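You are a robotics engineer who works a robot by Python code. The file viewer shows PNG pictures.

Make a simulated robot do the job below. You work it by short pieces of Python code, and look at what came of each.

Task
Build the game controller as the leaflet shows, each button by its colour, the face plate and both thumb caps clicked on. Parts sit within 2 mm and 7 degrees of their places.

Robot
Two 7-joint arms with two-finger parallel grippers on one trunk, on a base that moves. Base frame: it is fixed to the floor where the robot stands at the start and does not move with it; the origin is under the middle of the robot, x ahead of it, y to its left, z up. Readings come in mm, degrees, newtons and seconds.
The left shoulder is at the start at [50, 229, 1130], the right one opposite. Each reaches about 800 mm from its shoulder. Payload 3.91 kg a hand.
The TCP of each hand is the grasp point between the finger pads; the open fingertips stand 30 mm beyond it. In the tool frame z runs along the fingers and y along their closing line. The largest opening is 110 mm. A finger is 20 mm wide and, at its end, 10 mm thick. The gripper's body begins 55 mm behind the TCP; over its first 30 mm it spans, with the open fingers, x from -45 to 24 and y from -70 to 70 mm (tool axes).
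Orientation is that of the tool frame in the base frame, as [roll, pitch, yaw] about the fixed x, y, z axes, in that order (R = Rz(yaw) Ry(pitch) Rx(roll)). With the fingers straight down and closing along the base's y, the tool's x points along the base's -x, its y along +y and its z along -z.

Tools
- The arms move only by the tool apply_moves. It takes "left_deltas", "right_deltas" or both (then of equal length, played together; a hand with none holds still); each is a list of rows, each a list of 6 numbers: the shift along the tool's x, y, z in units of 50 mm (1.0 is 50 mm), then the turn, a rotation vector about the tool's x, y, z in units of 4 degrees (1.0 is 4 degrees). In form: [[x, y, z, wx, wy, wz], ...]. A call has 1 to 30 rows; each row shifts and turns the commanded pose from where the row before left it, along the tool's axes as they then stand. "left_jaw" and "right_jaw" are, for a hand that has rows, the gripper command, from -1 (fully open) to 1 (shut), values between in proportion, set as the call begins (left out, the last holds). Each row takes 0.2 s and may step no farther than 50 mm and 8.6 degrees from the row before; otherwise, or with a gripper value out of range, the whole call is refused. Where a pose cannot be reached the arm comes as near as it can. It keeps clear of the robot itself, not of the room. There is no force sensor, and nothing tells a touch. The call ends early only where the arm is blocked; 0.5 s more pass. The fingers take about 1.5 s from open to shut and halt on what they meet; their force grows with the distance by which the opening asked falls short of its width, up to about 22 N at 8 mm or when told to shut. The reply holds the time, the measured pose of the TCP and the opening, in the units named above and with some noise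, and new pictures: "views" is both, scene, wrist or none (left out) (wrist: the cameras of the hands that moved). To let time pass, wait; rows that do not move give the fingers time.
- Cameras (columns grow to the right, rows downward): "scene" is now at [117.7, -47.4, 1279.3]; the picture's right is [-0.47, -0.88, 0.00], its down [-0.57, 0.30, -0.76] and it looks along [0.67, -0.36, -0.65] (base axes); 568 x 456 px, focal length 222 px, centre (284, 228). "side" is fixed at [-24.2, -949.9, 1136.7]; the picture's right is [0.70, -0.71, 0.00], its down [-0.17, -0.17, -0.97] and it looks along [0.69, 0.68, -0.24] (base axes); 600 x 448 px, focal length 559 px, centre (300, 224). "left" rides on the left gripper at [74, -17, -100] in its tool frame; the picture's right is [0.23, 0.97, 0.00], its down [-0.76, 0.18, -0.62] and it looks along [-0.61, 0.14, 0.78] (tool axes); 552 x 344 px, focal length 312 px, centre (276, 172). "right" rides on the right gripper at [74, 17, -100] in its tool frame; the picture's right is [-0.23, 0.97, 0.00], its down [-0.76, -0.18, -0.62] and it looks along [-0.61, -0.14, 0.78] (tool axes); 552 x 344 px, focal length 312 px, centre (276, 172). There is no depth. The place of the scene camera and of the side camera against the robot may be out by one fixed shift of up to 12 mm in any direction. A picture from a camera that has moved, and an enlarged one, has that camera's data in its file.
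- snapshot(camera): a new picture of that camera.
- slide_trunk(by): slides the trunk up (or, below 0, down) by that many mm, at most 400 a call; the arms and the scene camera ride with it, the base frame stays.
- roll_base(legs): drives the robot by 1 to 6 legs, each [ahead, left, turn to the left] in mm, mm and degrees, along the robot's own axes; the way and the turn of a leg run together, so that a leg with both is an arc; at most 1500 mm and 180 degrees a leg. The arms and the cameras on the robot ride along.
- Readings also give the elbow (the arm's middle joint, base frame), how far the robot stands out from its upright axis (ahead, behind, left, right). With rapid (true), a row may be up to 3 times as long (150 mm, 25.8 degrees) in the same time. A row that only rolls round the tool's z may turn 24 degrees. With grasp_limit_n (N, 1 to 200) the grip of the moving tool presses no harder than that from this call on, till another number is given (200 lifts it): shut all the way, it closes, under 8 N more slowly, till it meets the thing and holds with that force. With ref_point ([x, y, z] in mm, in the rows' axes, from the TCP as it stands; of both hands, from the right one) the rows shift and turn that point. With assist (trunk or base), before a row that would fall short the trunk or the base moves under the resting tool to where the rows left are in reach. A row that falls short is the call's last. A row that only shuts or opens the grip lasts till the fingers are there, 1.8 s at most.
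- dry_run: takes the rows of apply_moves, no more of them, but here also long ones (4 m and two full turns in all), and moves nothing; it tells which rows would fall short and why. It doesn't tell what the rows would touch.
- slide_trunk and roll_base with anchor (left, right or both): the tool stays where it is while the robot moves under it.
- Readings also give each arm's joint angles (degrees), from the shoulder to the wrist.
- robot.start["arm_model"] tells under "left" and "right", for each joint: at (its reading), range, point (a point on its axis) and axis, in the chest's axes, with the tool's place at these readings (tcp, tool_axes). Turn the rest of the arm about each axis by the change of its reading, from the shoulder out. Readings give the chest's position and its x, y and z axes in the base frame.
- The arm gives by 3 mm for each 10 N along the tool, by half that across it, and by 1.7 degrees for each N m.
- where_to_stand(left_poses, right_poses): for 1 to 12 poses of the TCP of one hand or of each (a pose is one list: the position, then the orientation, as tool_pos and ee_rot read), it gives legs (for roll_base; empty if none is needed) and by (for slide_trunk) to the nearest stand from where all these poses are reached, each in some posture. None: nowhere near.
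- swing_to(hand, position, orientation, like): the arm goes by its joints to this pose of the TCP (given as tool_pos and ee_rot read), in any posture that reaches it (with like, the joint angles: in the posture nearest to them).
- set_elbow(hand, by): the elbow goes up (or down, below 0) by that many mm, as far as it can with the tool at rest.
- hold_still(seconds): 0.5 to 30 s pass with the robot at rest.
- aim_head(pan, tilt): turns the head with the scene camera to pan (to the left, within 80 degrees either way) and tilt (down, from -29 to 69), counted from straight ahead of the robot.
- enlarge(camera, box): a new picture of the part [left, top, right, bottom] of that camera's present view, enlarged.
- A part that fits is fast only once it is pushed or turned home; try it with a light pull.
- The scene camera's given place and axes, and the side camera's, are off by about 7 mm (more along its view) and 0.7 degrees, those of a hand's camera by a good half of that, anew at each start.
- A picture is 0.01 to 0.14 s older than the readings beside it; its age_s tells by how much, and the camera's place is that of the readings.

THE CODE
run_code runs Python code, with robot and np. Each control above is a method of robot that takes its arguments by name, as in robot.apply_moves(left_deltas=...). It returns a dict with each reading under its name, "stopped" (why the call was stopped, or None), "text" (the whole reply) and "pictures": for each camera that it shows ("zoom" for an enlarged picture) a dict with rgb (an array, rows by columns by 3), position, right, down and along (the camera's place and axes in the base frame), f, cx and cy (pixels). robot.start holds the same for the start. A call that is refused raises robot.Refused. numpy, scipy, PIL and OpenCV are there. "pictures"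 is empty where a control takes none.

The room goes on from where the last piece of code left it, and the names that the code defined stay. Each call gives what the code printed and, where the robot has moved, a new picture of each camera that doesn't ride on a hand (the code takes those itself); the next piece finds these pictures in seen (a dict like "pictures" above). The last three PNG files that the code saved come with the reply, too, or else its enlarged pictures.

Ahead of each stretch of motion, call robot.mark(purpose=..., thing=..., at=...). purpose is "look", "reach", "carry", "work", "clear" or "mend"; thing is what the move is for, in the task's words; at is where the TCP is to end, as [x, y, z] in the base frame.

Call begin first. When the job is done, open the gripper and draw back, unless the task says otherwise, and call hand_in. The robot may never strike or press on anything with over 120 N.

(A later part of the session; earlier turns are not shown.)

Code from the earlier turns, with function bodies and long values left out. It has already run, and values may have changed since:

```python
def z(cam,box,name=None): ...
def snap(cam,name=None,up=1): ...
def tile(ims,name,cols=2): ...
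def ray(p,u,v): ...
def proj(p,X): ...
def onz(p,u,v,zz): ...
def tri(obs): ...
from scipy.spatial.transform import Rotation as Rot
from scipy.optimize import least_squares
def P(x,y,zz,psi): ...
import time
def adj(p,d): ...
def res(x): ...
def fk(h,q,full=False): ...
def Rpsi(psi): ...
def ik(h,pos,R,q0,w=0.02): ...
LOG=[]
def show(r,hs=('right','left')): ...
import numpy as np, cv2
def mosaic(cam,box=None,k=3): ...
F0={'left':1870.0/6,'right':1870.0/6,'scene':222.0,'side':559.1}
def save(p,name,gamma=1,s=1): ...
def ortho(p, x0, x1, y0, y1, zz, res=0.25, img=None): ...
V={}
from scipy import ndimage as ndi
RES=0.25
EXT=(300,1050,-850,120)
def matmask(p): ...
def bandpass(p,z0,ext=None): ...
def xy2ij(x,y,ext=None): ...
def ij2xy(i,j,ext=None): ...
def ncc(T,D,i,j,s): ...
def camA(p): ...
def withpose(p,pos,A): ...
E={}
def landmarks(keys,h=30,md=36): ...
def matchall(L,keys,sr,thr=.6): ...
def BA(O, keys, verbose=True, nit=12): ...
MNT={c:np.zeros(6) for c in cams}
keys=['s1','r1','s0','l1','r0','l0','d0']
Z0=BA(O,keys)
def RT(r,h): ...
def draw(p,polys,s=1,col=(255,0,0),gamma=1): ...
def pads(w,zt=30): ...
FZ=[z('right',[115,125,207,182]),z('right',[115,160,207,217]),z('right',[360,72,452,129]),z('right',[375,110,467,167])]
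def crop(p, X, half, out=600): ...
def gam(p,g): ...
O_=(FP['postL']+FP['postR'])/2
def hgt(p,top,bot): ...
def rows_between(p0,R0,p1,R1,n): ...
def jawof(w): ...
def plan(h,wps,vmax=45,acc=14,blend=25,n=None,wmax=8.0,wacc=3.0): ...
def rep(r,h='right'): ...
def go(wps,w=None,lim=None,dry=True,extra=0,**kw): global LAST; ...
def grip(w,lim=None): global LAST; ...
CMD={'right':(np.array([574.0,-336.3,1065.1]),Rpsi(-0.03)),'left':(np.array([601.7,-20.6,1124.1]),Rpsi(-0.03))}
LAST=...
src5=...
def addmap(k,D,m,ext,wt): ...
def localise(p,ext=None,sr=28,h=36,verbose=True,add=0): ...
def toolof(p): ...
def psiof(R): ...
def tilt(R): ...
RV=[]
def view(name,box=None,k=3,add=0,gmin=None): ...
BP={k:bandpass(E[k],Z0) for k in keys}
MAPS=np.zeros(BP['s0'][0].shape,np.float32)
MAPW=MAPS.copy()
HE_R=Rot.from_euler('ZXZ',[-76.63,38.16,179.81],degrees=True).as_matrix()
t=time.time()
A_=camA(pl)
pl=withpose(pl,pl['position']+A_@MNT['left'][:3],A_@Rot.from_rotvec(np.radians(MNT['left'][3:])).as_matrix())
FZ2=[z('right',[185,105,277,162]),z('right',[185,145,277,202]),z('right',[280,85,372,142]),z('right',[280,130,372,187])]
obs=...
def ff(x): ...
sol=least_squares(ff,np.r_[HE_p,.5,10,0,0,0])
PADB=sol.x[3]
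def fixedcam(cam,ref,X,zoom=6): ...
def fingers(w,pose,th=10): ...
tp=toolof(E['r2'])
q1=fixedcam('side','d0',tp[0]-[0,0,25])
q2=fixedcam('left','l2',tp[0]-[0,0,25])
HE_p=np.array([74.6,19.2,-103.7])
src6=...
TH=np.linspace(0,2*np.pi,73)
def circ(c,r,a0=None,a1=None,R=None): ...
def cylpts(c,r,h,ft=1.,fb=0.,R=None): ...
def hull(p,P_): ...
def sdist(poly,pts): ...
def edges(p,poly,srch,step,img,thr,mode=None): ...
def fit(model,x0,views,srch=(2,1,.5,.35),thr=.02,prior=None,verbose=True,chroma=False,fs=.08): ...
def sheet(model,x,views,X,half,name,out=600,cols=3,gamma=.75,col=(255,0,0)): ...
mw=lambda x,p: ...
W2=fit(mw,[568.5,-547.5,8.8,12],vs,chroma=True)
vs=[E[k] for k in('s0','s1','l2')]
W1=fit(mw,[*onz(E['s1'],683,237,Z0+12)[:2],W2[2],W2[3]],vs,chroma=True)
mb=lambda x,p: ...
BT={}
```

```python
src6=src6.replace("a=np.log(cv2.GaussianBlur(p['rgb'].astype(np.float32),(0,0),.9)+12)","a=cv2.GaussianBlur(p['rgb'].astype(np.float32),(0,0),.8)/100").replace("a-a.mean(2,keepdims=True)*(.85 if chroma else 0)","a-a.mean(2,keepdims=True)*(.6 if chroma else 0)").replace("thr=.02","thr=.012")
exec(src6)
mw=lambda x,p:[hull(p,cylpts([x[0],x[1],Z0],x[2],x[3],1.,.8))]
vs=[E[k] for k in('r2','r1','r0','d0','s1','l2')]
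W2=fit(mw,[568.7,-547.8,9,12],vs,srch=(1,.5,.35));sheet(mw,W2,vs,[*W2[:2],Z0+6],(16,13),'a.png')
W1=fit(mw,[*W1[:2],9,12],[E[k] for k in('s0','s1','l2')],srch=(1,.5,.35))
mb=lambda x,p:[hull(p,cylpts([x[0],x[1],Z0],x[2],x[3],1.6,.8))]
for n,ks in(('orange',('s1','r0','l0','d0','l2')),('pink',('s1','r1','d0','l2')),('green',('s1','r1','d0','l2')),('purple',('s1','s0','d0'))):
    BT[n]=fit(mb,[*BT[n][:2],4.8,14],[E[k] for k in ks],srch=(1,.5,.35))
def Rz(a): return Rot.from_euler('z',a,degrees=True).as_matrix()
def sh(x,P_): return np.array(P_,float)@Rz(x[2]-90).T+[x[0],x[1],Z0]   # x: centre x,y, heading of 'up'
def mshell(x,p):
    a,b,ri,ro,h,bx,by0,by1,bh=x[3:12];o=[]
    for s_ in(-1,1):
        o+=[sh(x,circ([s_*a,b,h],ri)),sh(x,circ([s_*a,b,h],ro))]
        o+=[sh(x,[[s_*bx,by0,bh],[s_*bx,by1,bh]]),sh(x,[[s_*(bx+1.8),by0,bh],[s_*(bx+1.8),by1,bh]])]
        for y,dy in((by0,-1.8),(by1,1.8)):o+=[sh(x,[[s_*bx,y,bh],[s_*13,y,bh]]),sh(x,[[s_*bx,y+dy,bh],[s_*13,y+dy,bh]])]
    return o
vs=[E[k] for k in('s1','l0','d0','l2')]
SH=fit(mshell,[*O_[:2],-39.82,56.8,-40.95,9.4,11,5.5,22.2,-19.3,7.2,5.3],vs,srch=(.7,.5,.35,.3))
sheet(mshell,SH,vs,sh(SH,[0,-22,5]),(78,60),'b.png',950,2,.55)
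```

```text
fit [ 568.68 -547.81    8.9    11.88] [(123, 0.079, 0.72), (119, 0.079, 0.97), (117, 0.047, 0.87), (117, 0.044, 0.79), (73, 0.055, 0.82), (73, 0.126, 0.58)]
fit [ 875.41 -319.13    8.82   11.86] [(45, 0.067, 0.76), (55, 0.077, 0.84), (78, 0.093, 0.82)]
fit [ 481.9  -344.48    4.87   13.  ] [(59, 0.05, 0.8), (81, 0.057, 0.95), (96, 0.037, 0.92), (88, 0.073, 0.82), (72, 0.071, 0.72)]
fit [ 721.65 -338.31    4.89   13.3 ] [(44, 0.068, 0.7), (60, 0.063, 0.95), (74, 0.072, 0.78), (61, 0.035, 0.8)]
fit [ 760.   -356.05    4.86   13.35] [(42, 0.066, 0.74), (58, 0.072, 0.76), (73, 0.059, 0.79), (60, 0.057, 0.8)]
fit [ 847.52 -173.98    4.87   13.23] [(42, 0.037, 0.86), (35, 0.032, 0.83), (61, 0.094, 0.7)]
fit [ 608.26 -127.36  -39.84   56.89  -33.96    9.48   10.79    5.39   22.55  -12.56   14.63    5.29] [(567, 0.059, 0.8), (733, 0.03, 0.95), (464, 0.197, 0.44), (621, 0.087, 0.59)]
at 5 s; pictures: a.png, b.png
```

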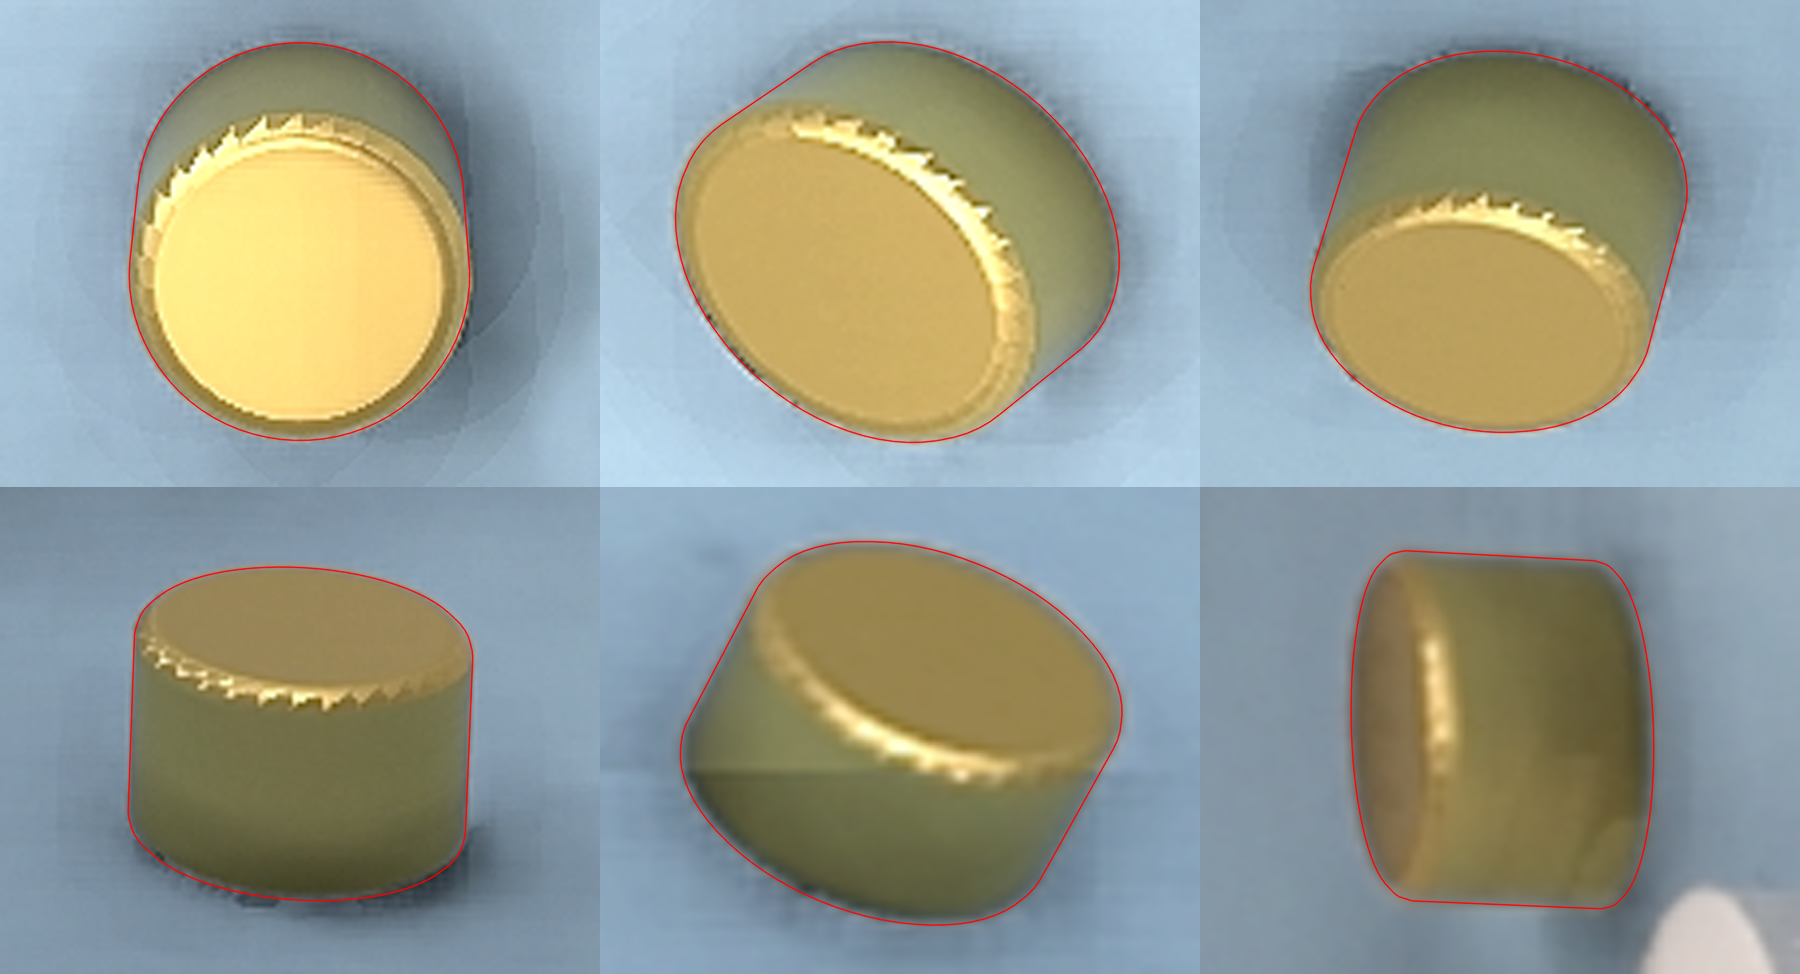

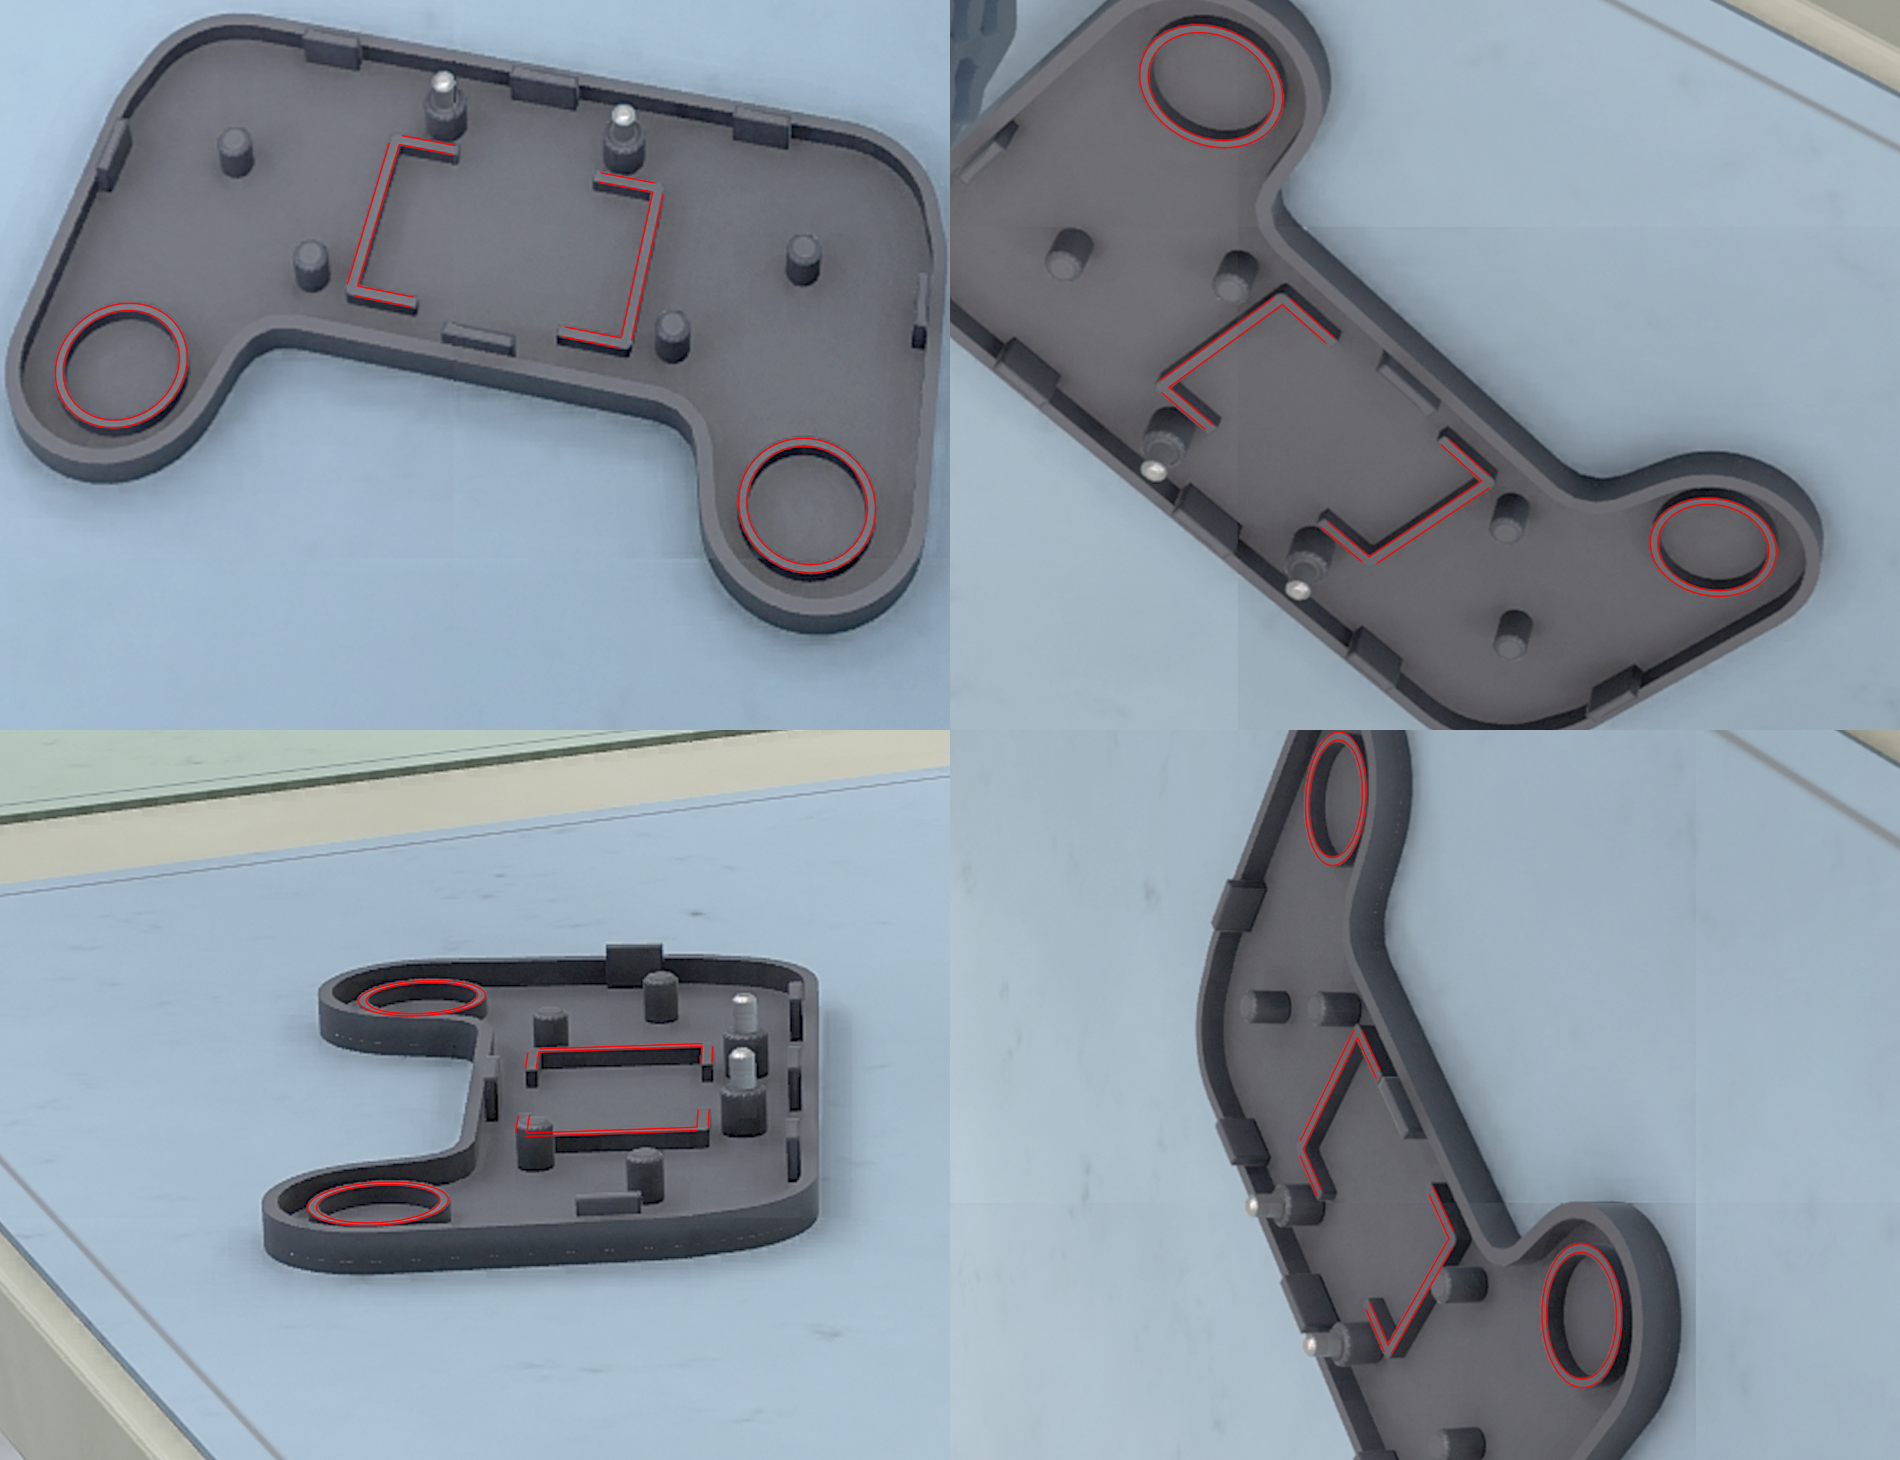

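```python
SHP=np.array([*sh(SH,[0,7.04,0])[:2],SH[2]]);SHG=np.array([56.89,-41,9.48,10.79,5.39,22.55,-19.6,7.6,5.29]);print(SHP)
OFF=toolof(E['r2'])[0]-CMD['right'][0];print(OFF)
g=np.array([W2[0],W2[1],Z0+36])
robot.mark(purpose='reach',thing='first weight',at=list(g))
go([(g-OFF,-90)],acc=9)
grip(0,lim=10)
q=view('r3',add=1)
x=fit(mw,W2,[q,fixedcam('side','d0',[*W2[:2],Z0+10])],srch=(1,.5,.35),prior=lambda x:[(x[2]-8.9)*10,(x[3]-11.9)*10])
tp=toolof(q);HOLD=tp[1].T@(np.array([x[0],x[1],Z0])-tp[0]);print('hold',HOLD)
GZ=z('right',[230,105,322,162])
tile([draw(crop(q,[*x[:2],Z0+8],(30,22),900),mw(x,q)+fingers(LAST['right_gripper_width'],tp)),draw(crop(fixedcam('side','d0',[*W2[:2],Z0+10]),[*x[:2],Z0+8],(30,22),900),mw(x,E['d0'])+fingers(LAST['right_gripper_width'],tp))],'a.png')
```

```text
[ 613.67 -131.87  -39.84]
[-0.12  0.32  1.65]
5 rows right read [ 568.3 -548.3  836.8] [-179.9, 0.1, 90.0] w 36.2 | read-cmd [-0.5  -0.17 -1.11] [-0.1  0.1 -0. ] | q [-27.5, 70.0, 27.3, 94.4, -107.7, 89.8, -95.0] elb [273.8, -503.7, 1034.4] chest z 1129.7 t 6.9 stopped None
right read [ 567.9 -548.5  836.7] [-179.9, 0.1, 90.0] w 17.3 | read-cmd [-0.9  -0.37 -1.21] [-0.1  0.1 -0. ] | q [-27.6, 69.9, 27.4, 94.4, -107.8, 89.8, -95.0] elb [271.0, -504.4, 1036.8] chest z 1129.7 t 8.3 stopped None
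loc: n 56 med 0.071 inl 0.74 sd [0.15 0.19 0.11 0.07 0.04 0.02]
vis tool [ 568.21 -547.49  839.06] psi -89.91 tilt [ 0.04 -0.06] | vis-cmd [-0.6   0.64  1.15] [-0.06 -0.04  0.09] | vis-read [0.31 1.01 2.36] [ 0.04 -0.14  0.09]
fit [ 567.99 -547.88    8.93   11.9 ] [(116, 0.039, 0.89), (77, 0.11, 0.69)]
hold [-0.35 -0.24 35.5 ]
at 8 s; pictures: scene, side, a.png
```

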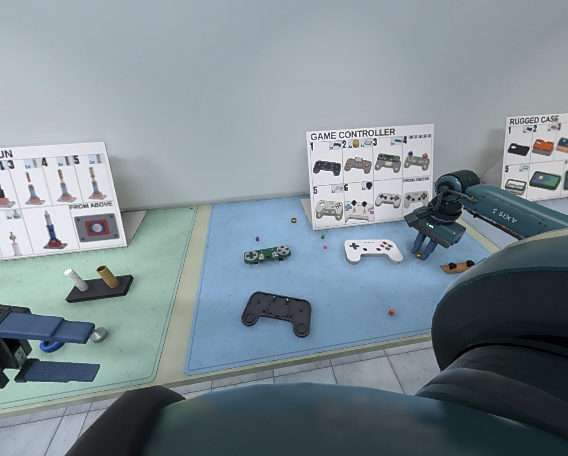

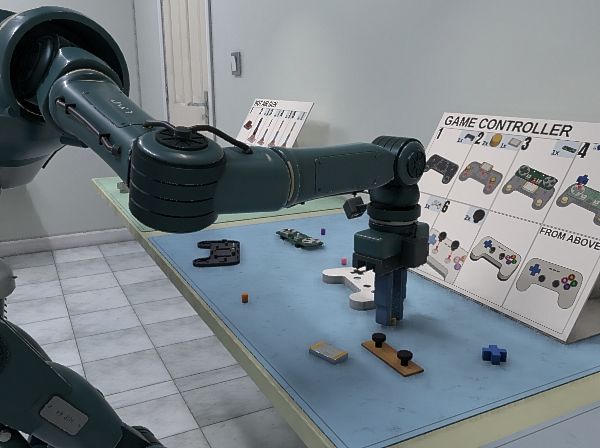

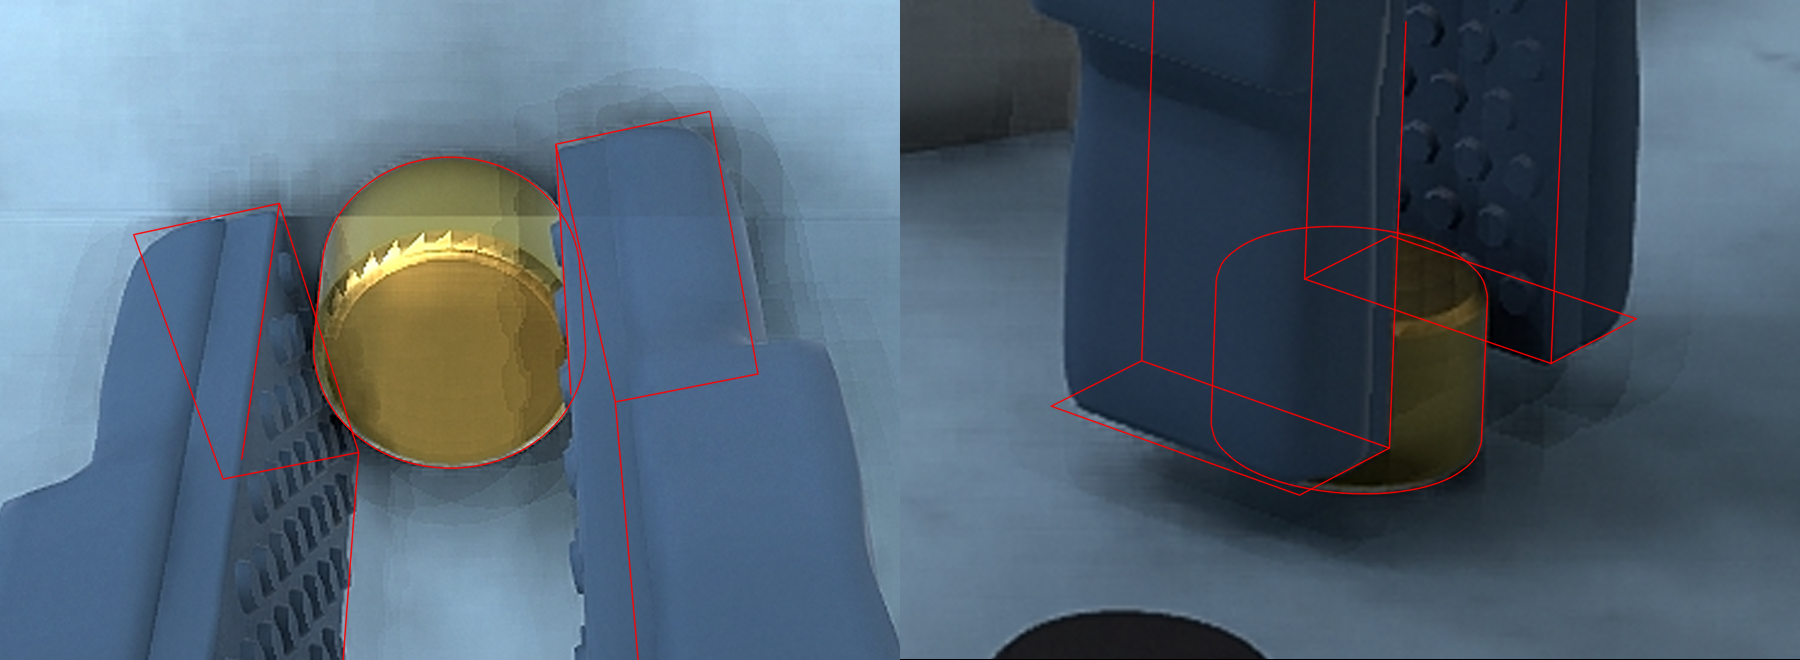

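```python
def cur(): return CMD['right'][0].copy()
def tcp_for(X,psi,hold): return np.array(X,float)-(Rpsi(psi) if np.isscalar(psi) else psi)@hold
OFF=np.array([-.3,.4,1.3])
ring=sh(SHP,[56.89,-41,2.3]);g=tcp_for(ring+[0,0,6.5],-90,HOLD)-OFF
robot.mark(purpose='carry',thing='first weight',at=list(g))
go([(cur()+[0,0,45],-90),(g+[0,0,36],-90),(g,-90)],blend=30)
q=view('r4',add=1)
mshp=lambda x,p:mshell(np.r_[x[:3],SHG],p)
def held_cyl(r,h,ft,fb): 
    def m(x,p):return [hull(p,cylpts(x[:3],r,h,ft,fb))]
    return m
tp=toolof(q);Xw=tp[0]+tp[1]@HOLD;print('part by hold',Xw,'err to ring',Xw-ring)
ql_=fixedcam('left','l2',Xw);qs_=fixedcam('side','d0',Xw)
mh=held_cyl(8.92,11.9,1,.8)
xw=fit(mh,Xw,[q,ql_,qs_],srch=(.7,.5,.35));print('err',xw-ring)
tile([draw(crop(p,Xw,(28,21),900),mh(Xw,p)+[(P_,(0,255,0)) for P_ in mshp(SHP,p)],gamma=.6) for p in(q,ql_,qs_)]+[draw(crop(q,sh(SHP,[25,-20,5]),(80,60),900),mshp(SHP,q),gamma=.6)],'a.png')
```

```text
14 rows right read [ 546.3 -150.5  846.7] [-179.9, 0.1, 89.9] w 17.3 | read-cmd [ 0.02 -1.17  0.14] [-0.1  0.1 -0.1] | q [46.0, 49.7, -64.9, 135.5, -116.5, 101.5, -13.2] elb [460.2, -433.6, 987.0] chest z 1128.6 t 11.8 stopped None
loc: n 26 med 0.064 inl 0.83 sd [0.61 0.52 0.47 0.16 0.15 0.11]
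vis tool [ 545.7  -149.96  848.2 ] psi -89.85 tilt [ 0.14 -0.08] | vis-cmd [-0.58 -0.63  1.64] [-0.08 -0.14  0.15] | vis-read [-0.6   0.54  1.5 ] [ 0.02 -0.24  0.25]
part by hold [ 545.54 -150.37  812.7 ] err to ring [-0.19 -1.08  6.84]
fit [ 545.71 -149.81  813.43] [(102, 0.034, 0.91), (117, 0.214, 0.41), (77, 0.209, 0.34)]
err [-0.03 -0.53  7.57]
at 12 s; pictures: scene, side, a.png
```

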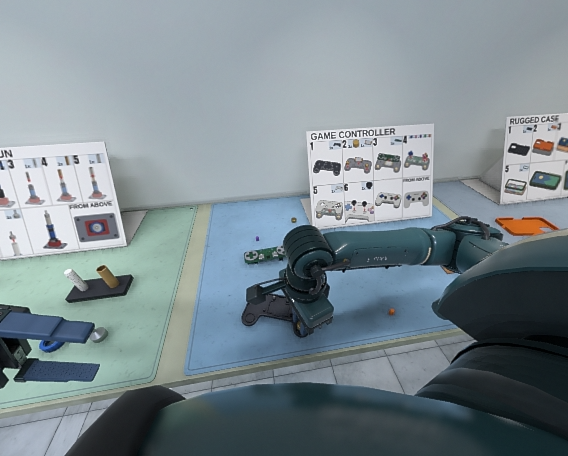

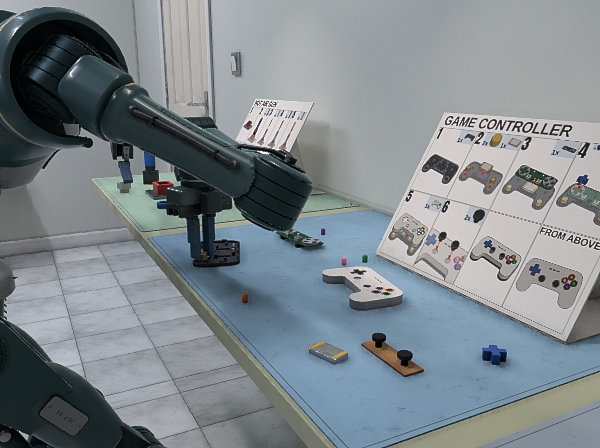

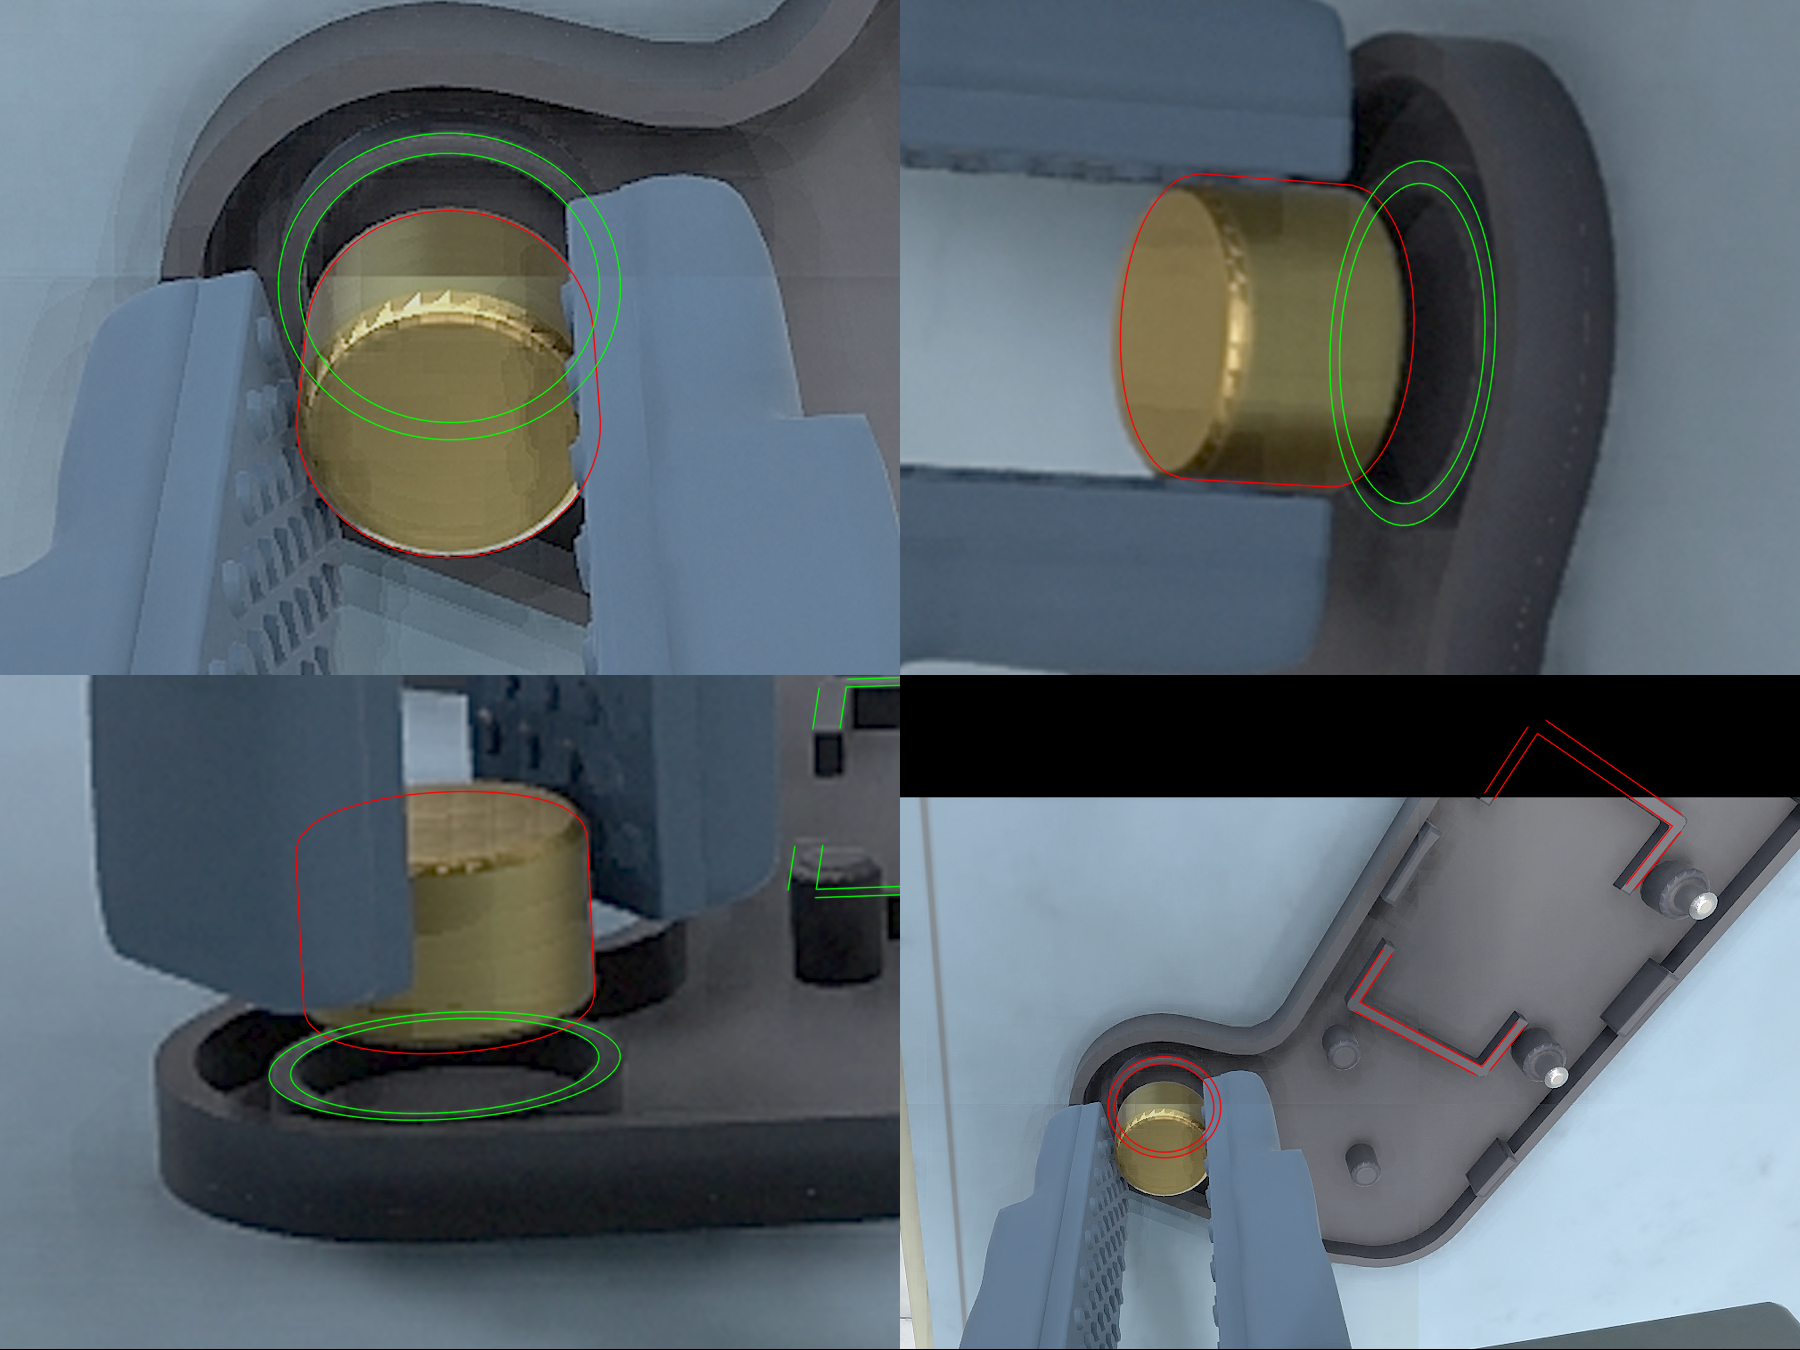

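```python
q=E['r4'];m=matmask(q);a=q['rgb'].copy();a[m==0]//=3
D,m_=bandpass(q,Z0,(470,760,-330,-60))
i0=int((EXT[1]-760)/RES);j0=int((EXT[3]+60)/RES);Mp=(MAPS/np.maximum(MAPW,1e-6))[i0:i0+D.shape[0],j0:j0+D.shape[1]]
save(a,'a.png');save(np.clip(128+np.hstack([D,Mp])*2500,0,255).astype(np.uint8),'b.png',s=.8);print(q['gmin'],q['rgb'][100,300],q['rgb'][500,1500])
```

```text
119.03999999999999 [37 58 62] [157 194 220]
at 12 s; pictures: a.png, b.png
```

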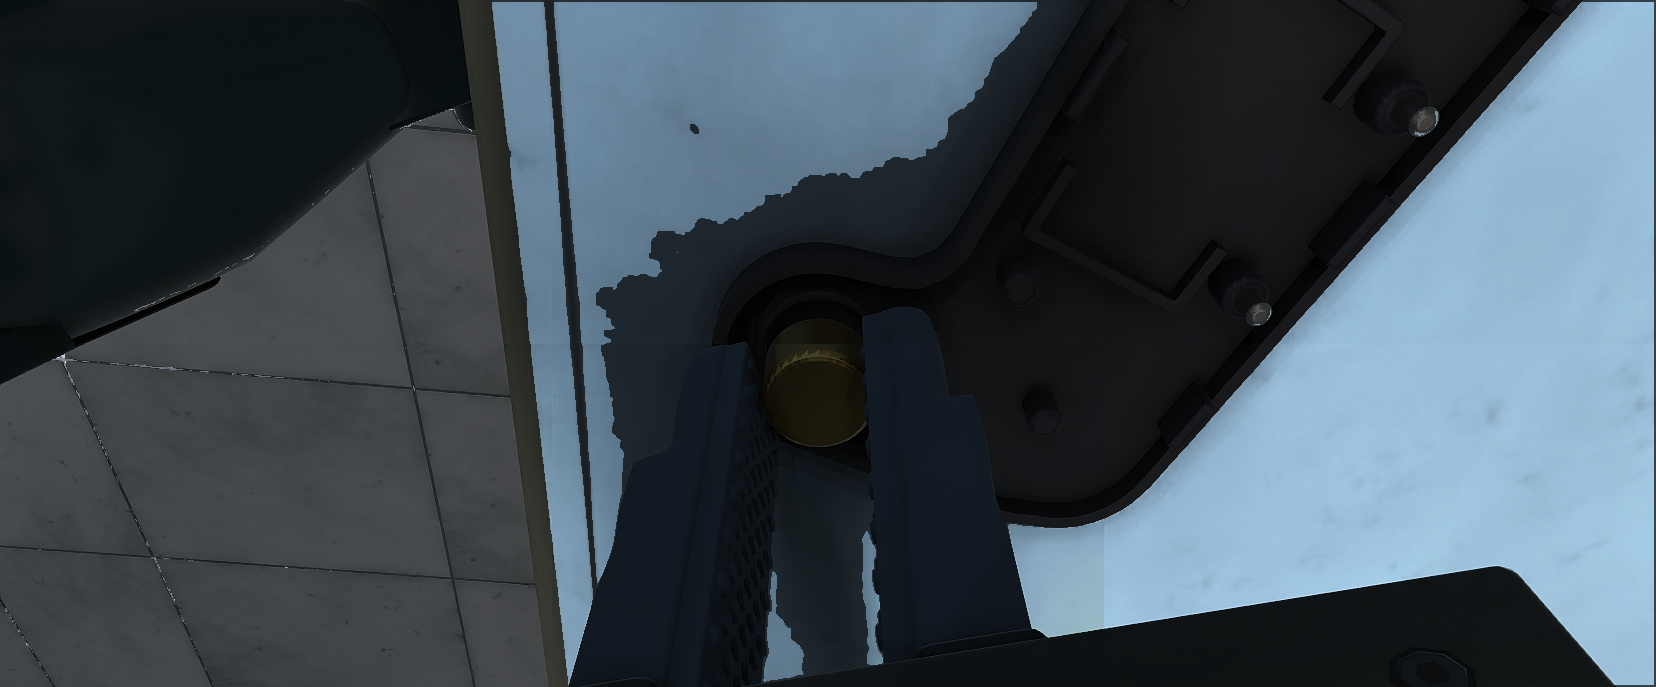

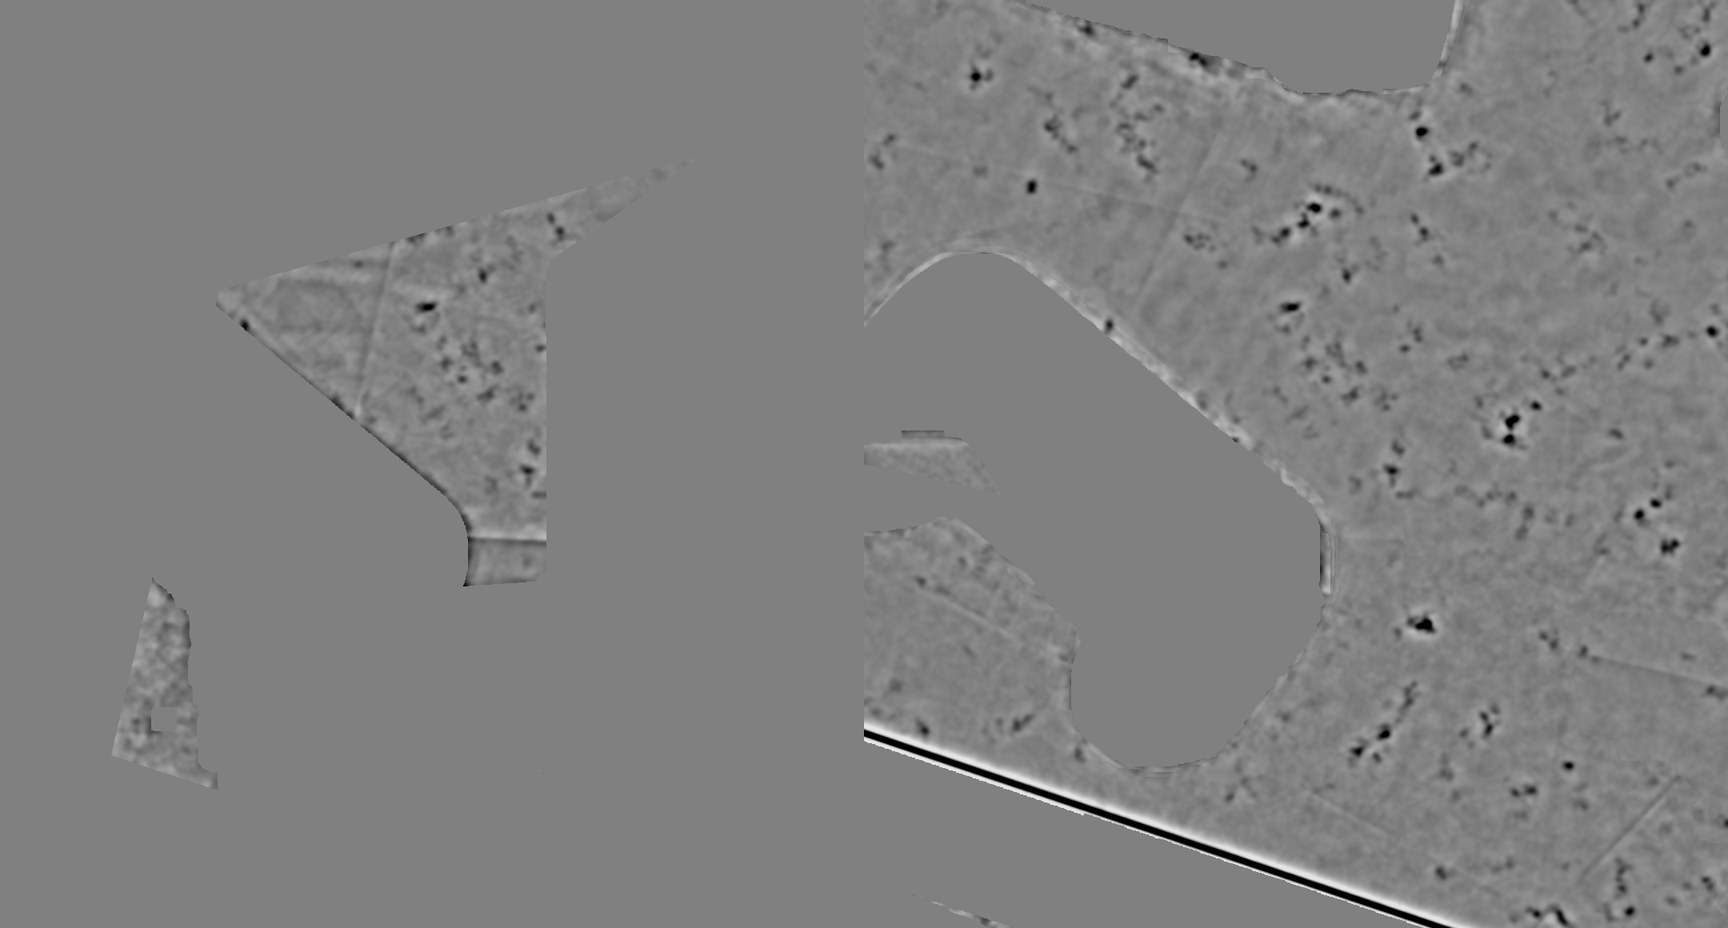

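```python
def local(p,pose,zz,half=(85,45),c=(0,-15),res=.1):
    W_,H_=int(2*half[0]/res),int(2*half[1]/res)
    gx,gy=np.meshgrid(c[0]-half[0]+(np.arange(W_)+.5)*res,c[1]+half[1]-(np.arange(H_)+.5)*res)
    uv=proj(p,sh(pose,np.c_[gx.ravel(),gy.ravel(),np.full(gx.size,zz)])).reshape(H_,W_,2).astype(np.float32)-.5
    return cv2.remap(p['rgb'],uv[...,0],uv[...,1],cv2.INTER_CUBIC)
def grid(a,half=(85,45),c=(0,-15),res=.1,st=10):
    a=a.copy()
    for x in range(-100,101,st):
        for y in range(-100,101,st):
            u=(x-c[0]+half[0])/res;v=(c[1]+half[1]-y)/res
            cv2.drawMarker(a,(int(u),int(v)),(255,0,0) if x and y else (255,255,0),cv2.MARKER_CROSS,7,1)
    return a
save(np.vstack([grid(gam(local(E[k],SHP,7,(85,50)),.55),(85,50)) for k in('s1','l0')]),'a.png')
```

```text
at 12 s; pictures: a.png
```

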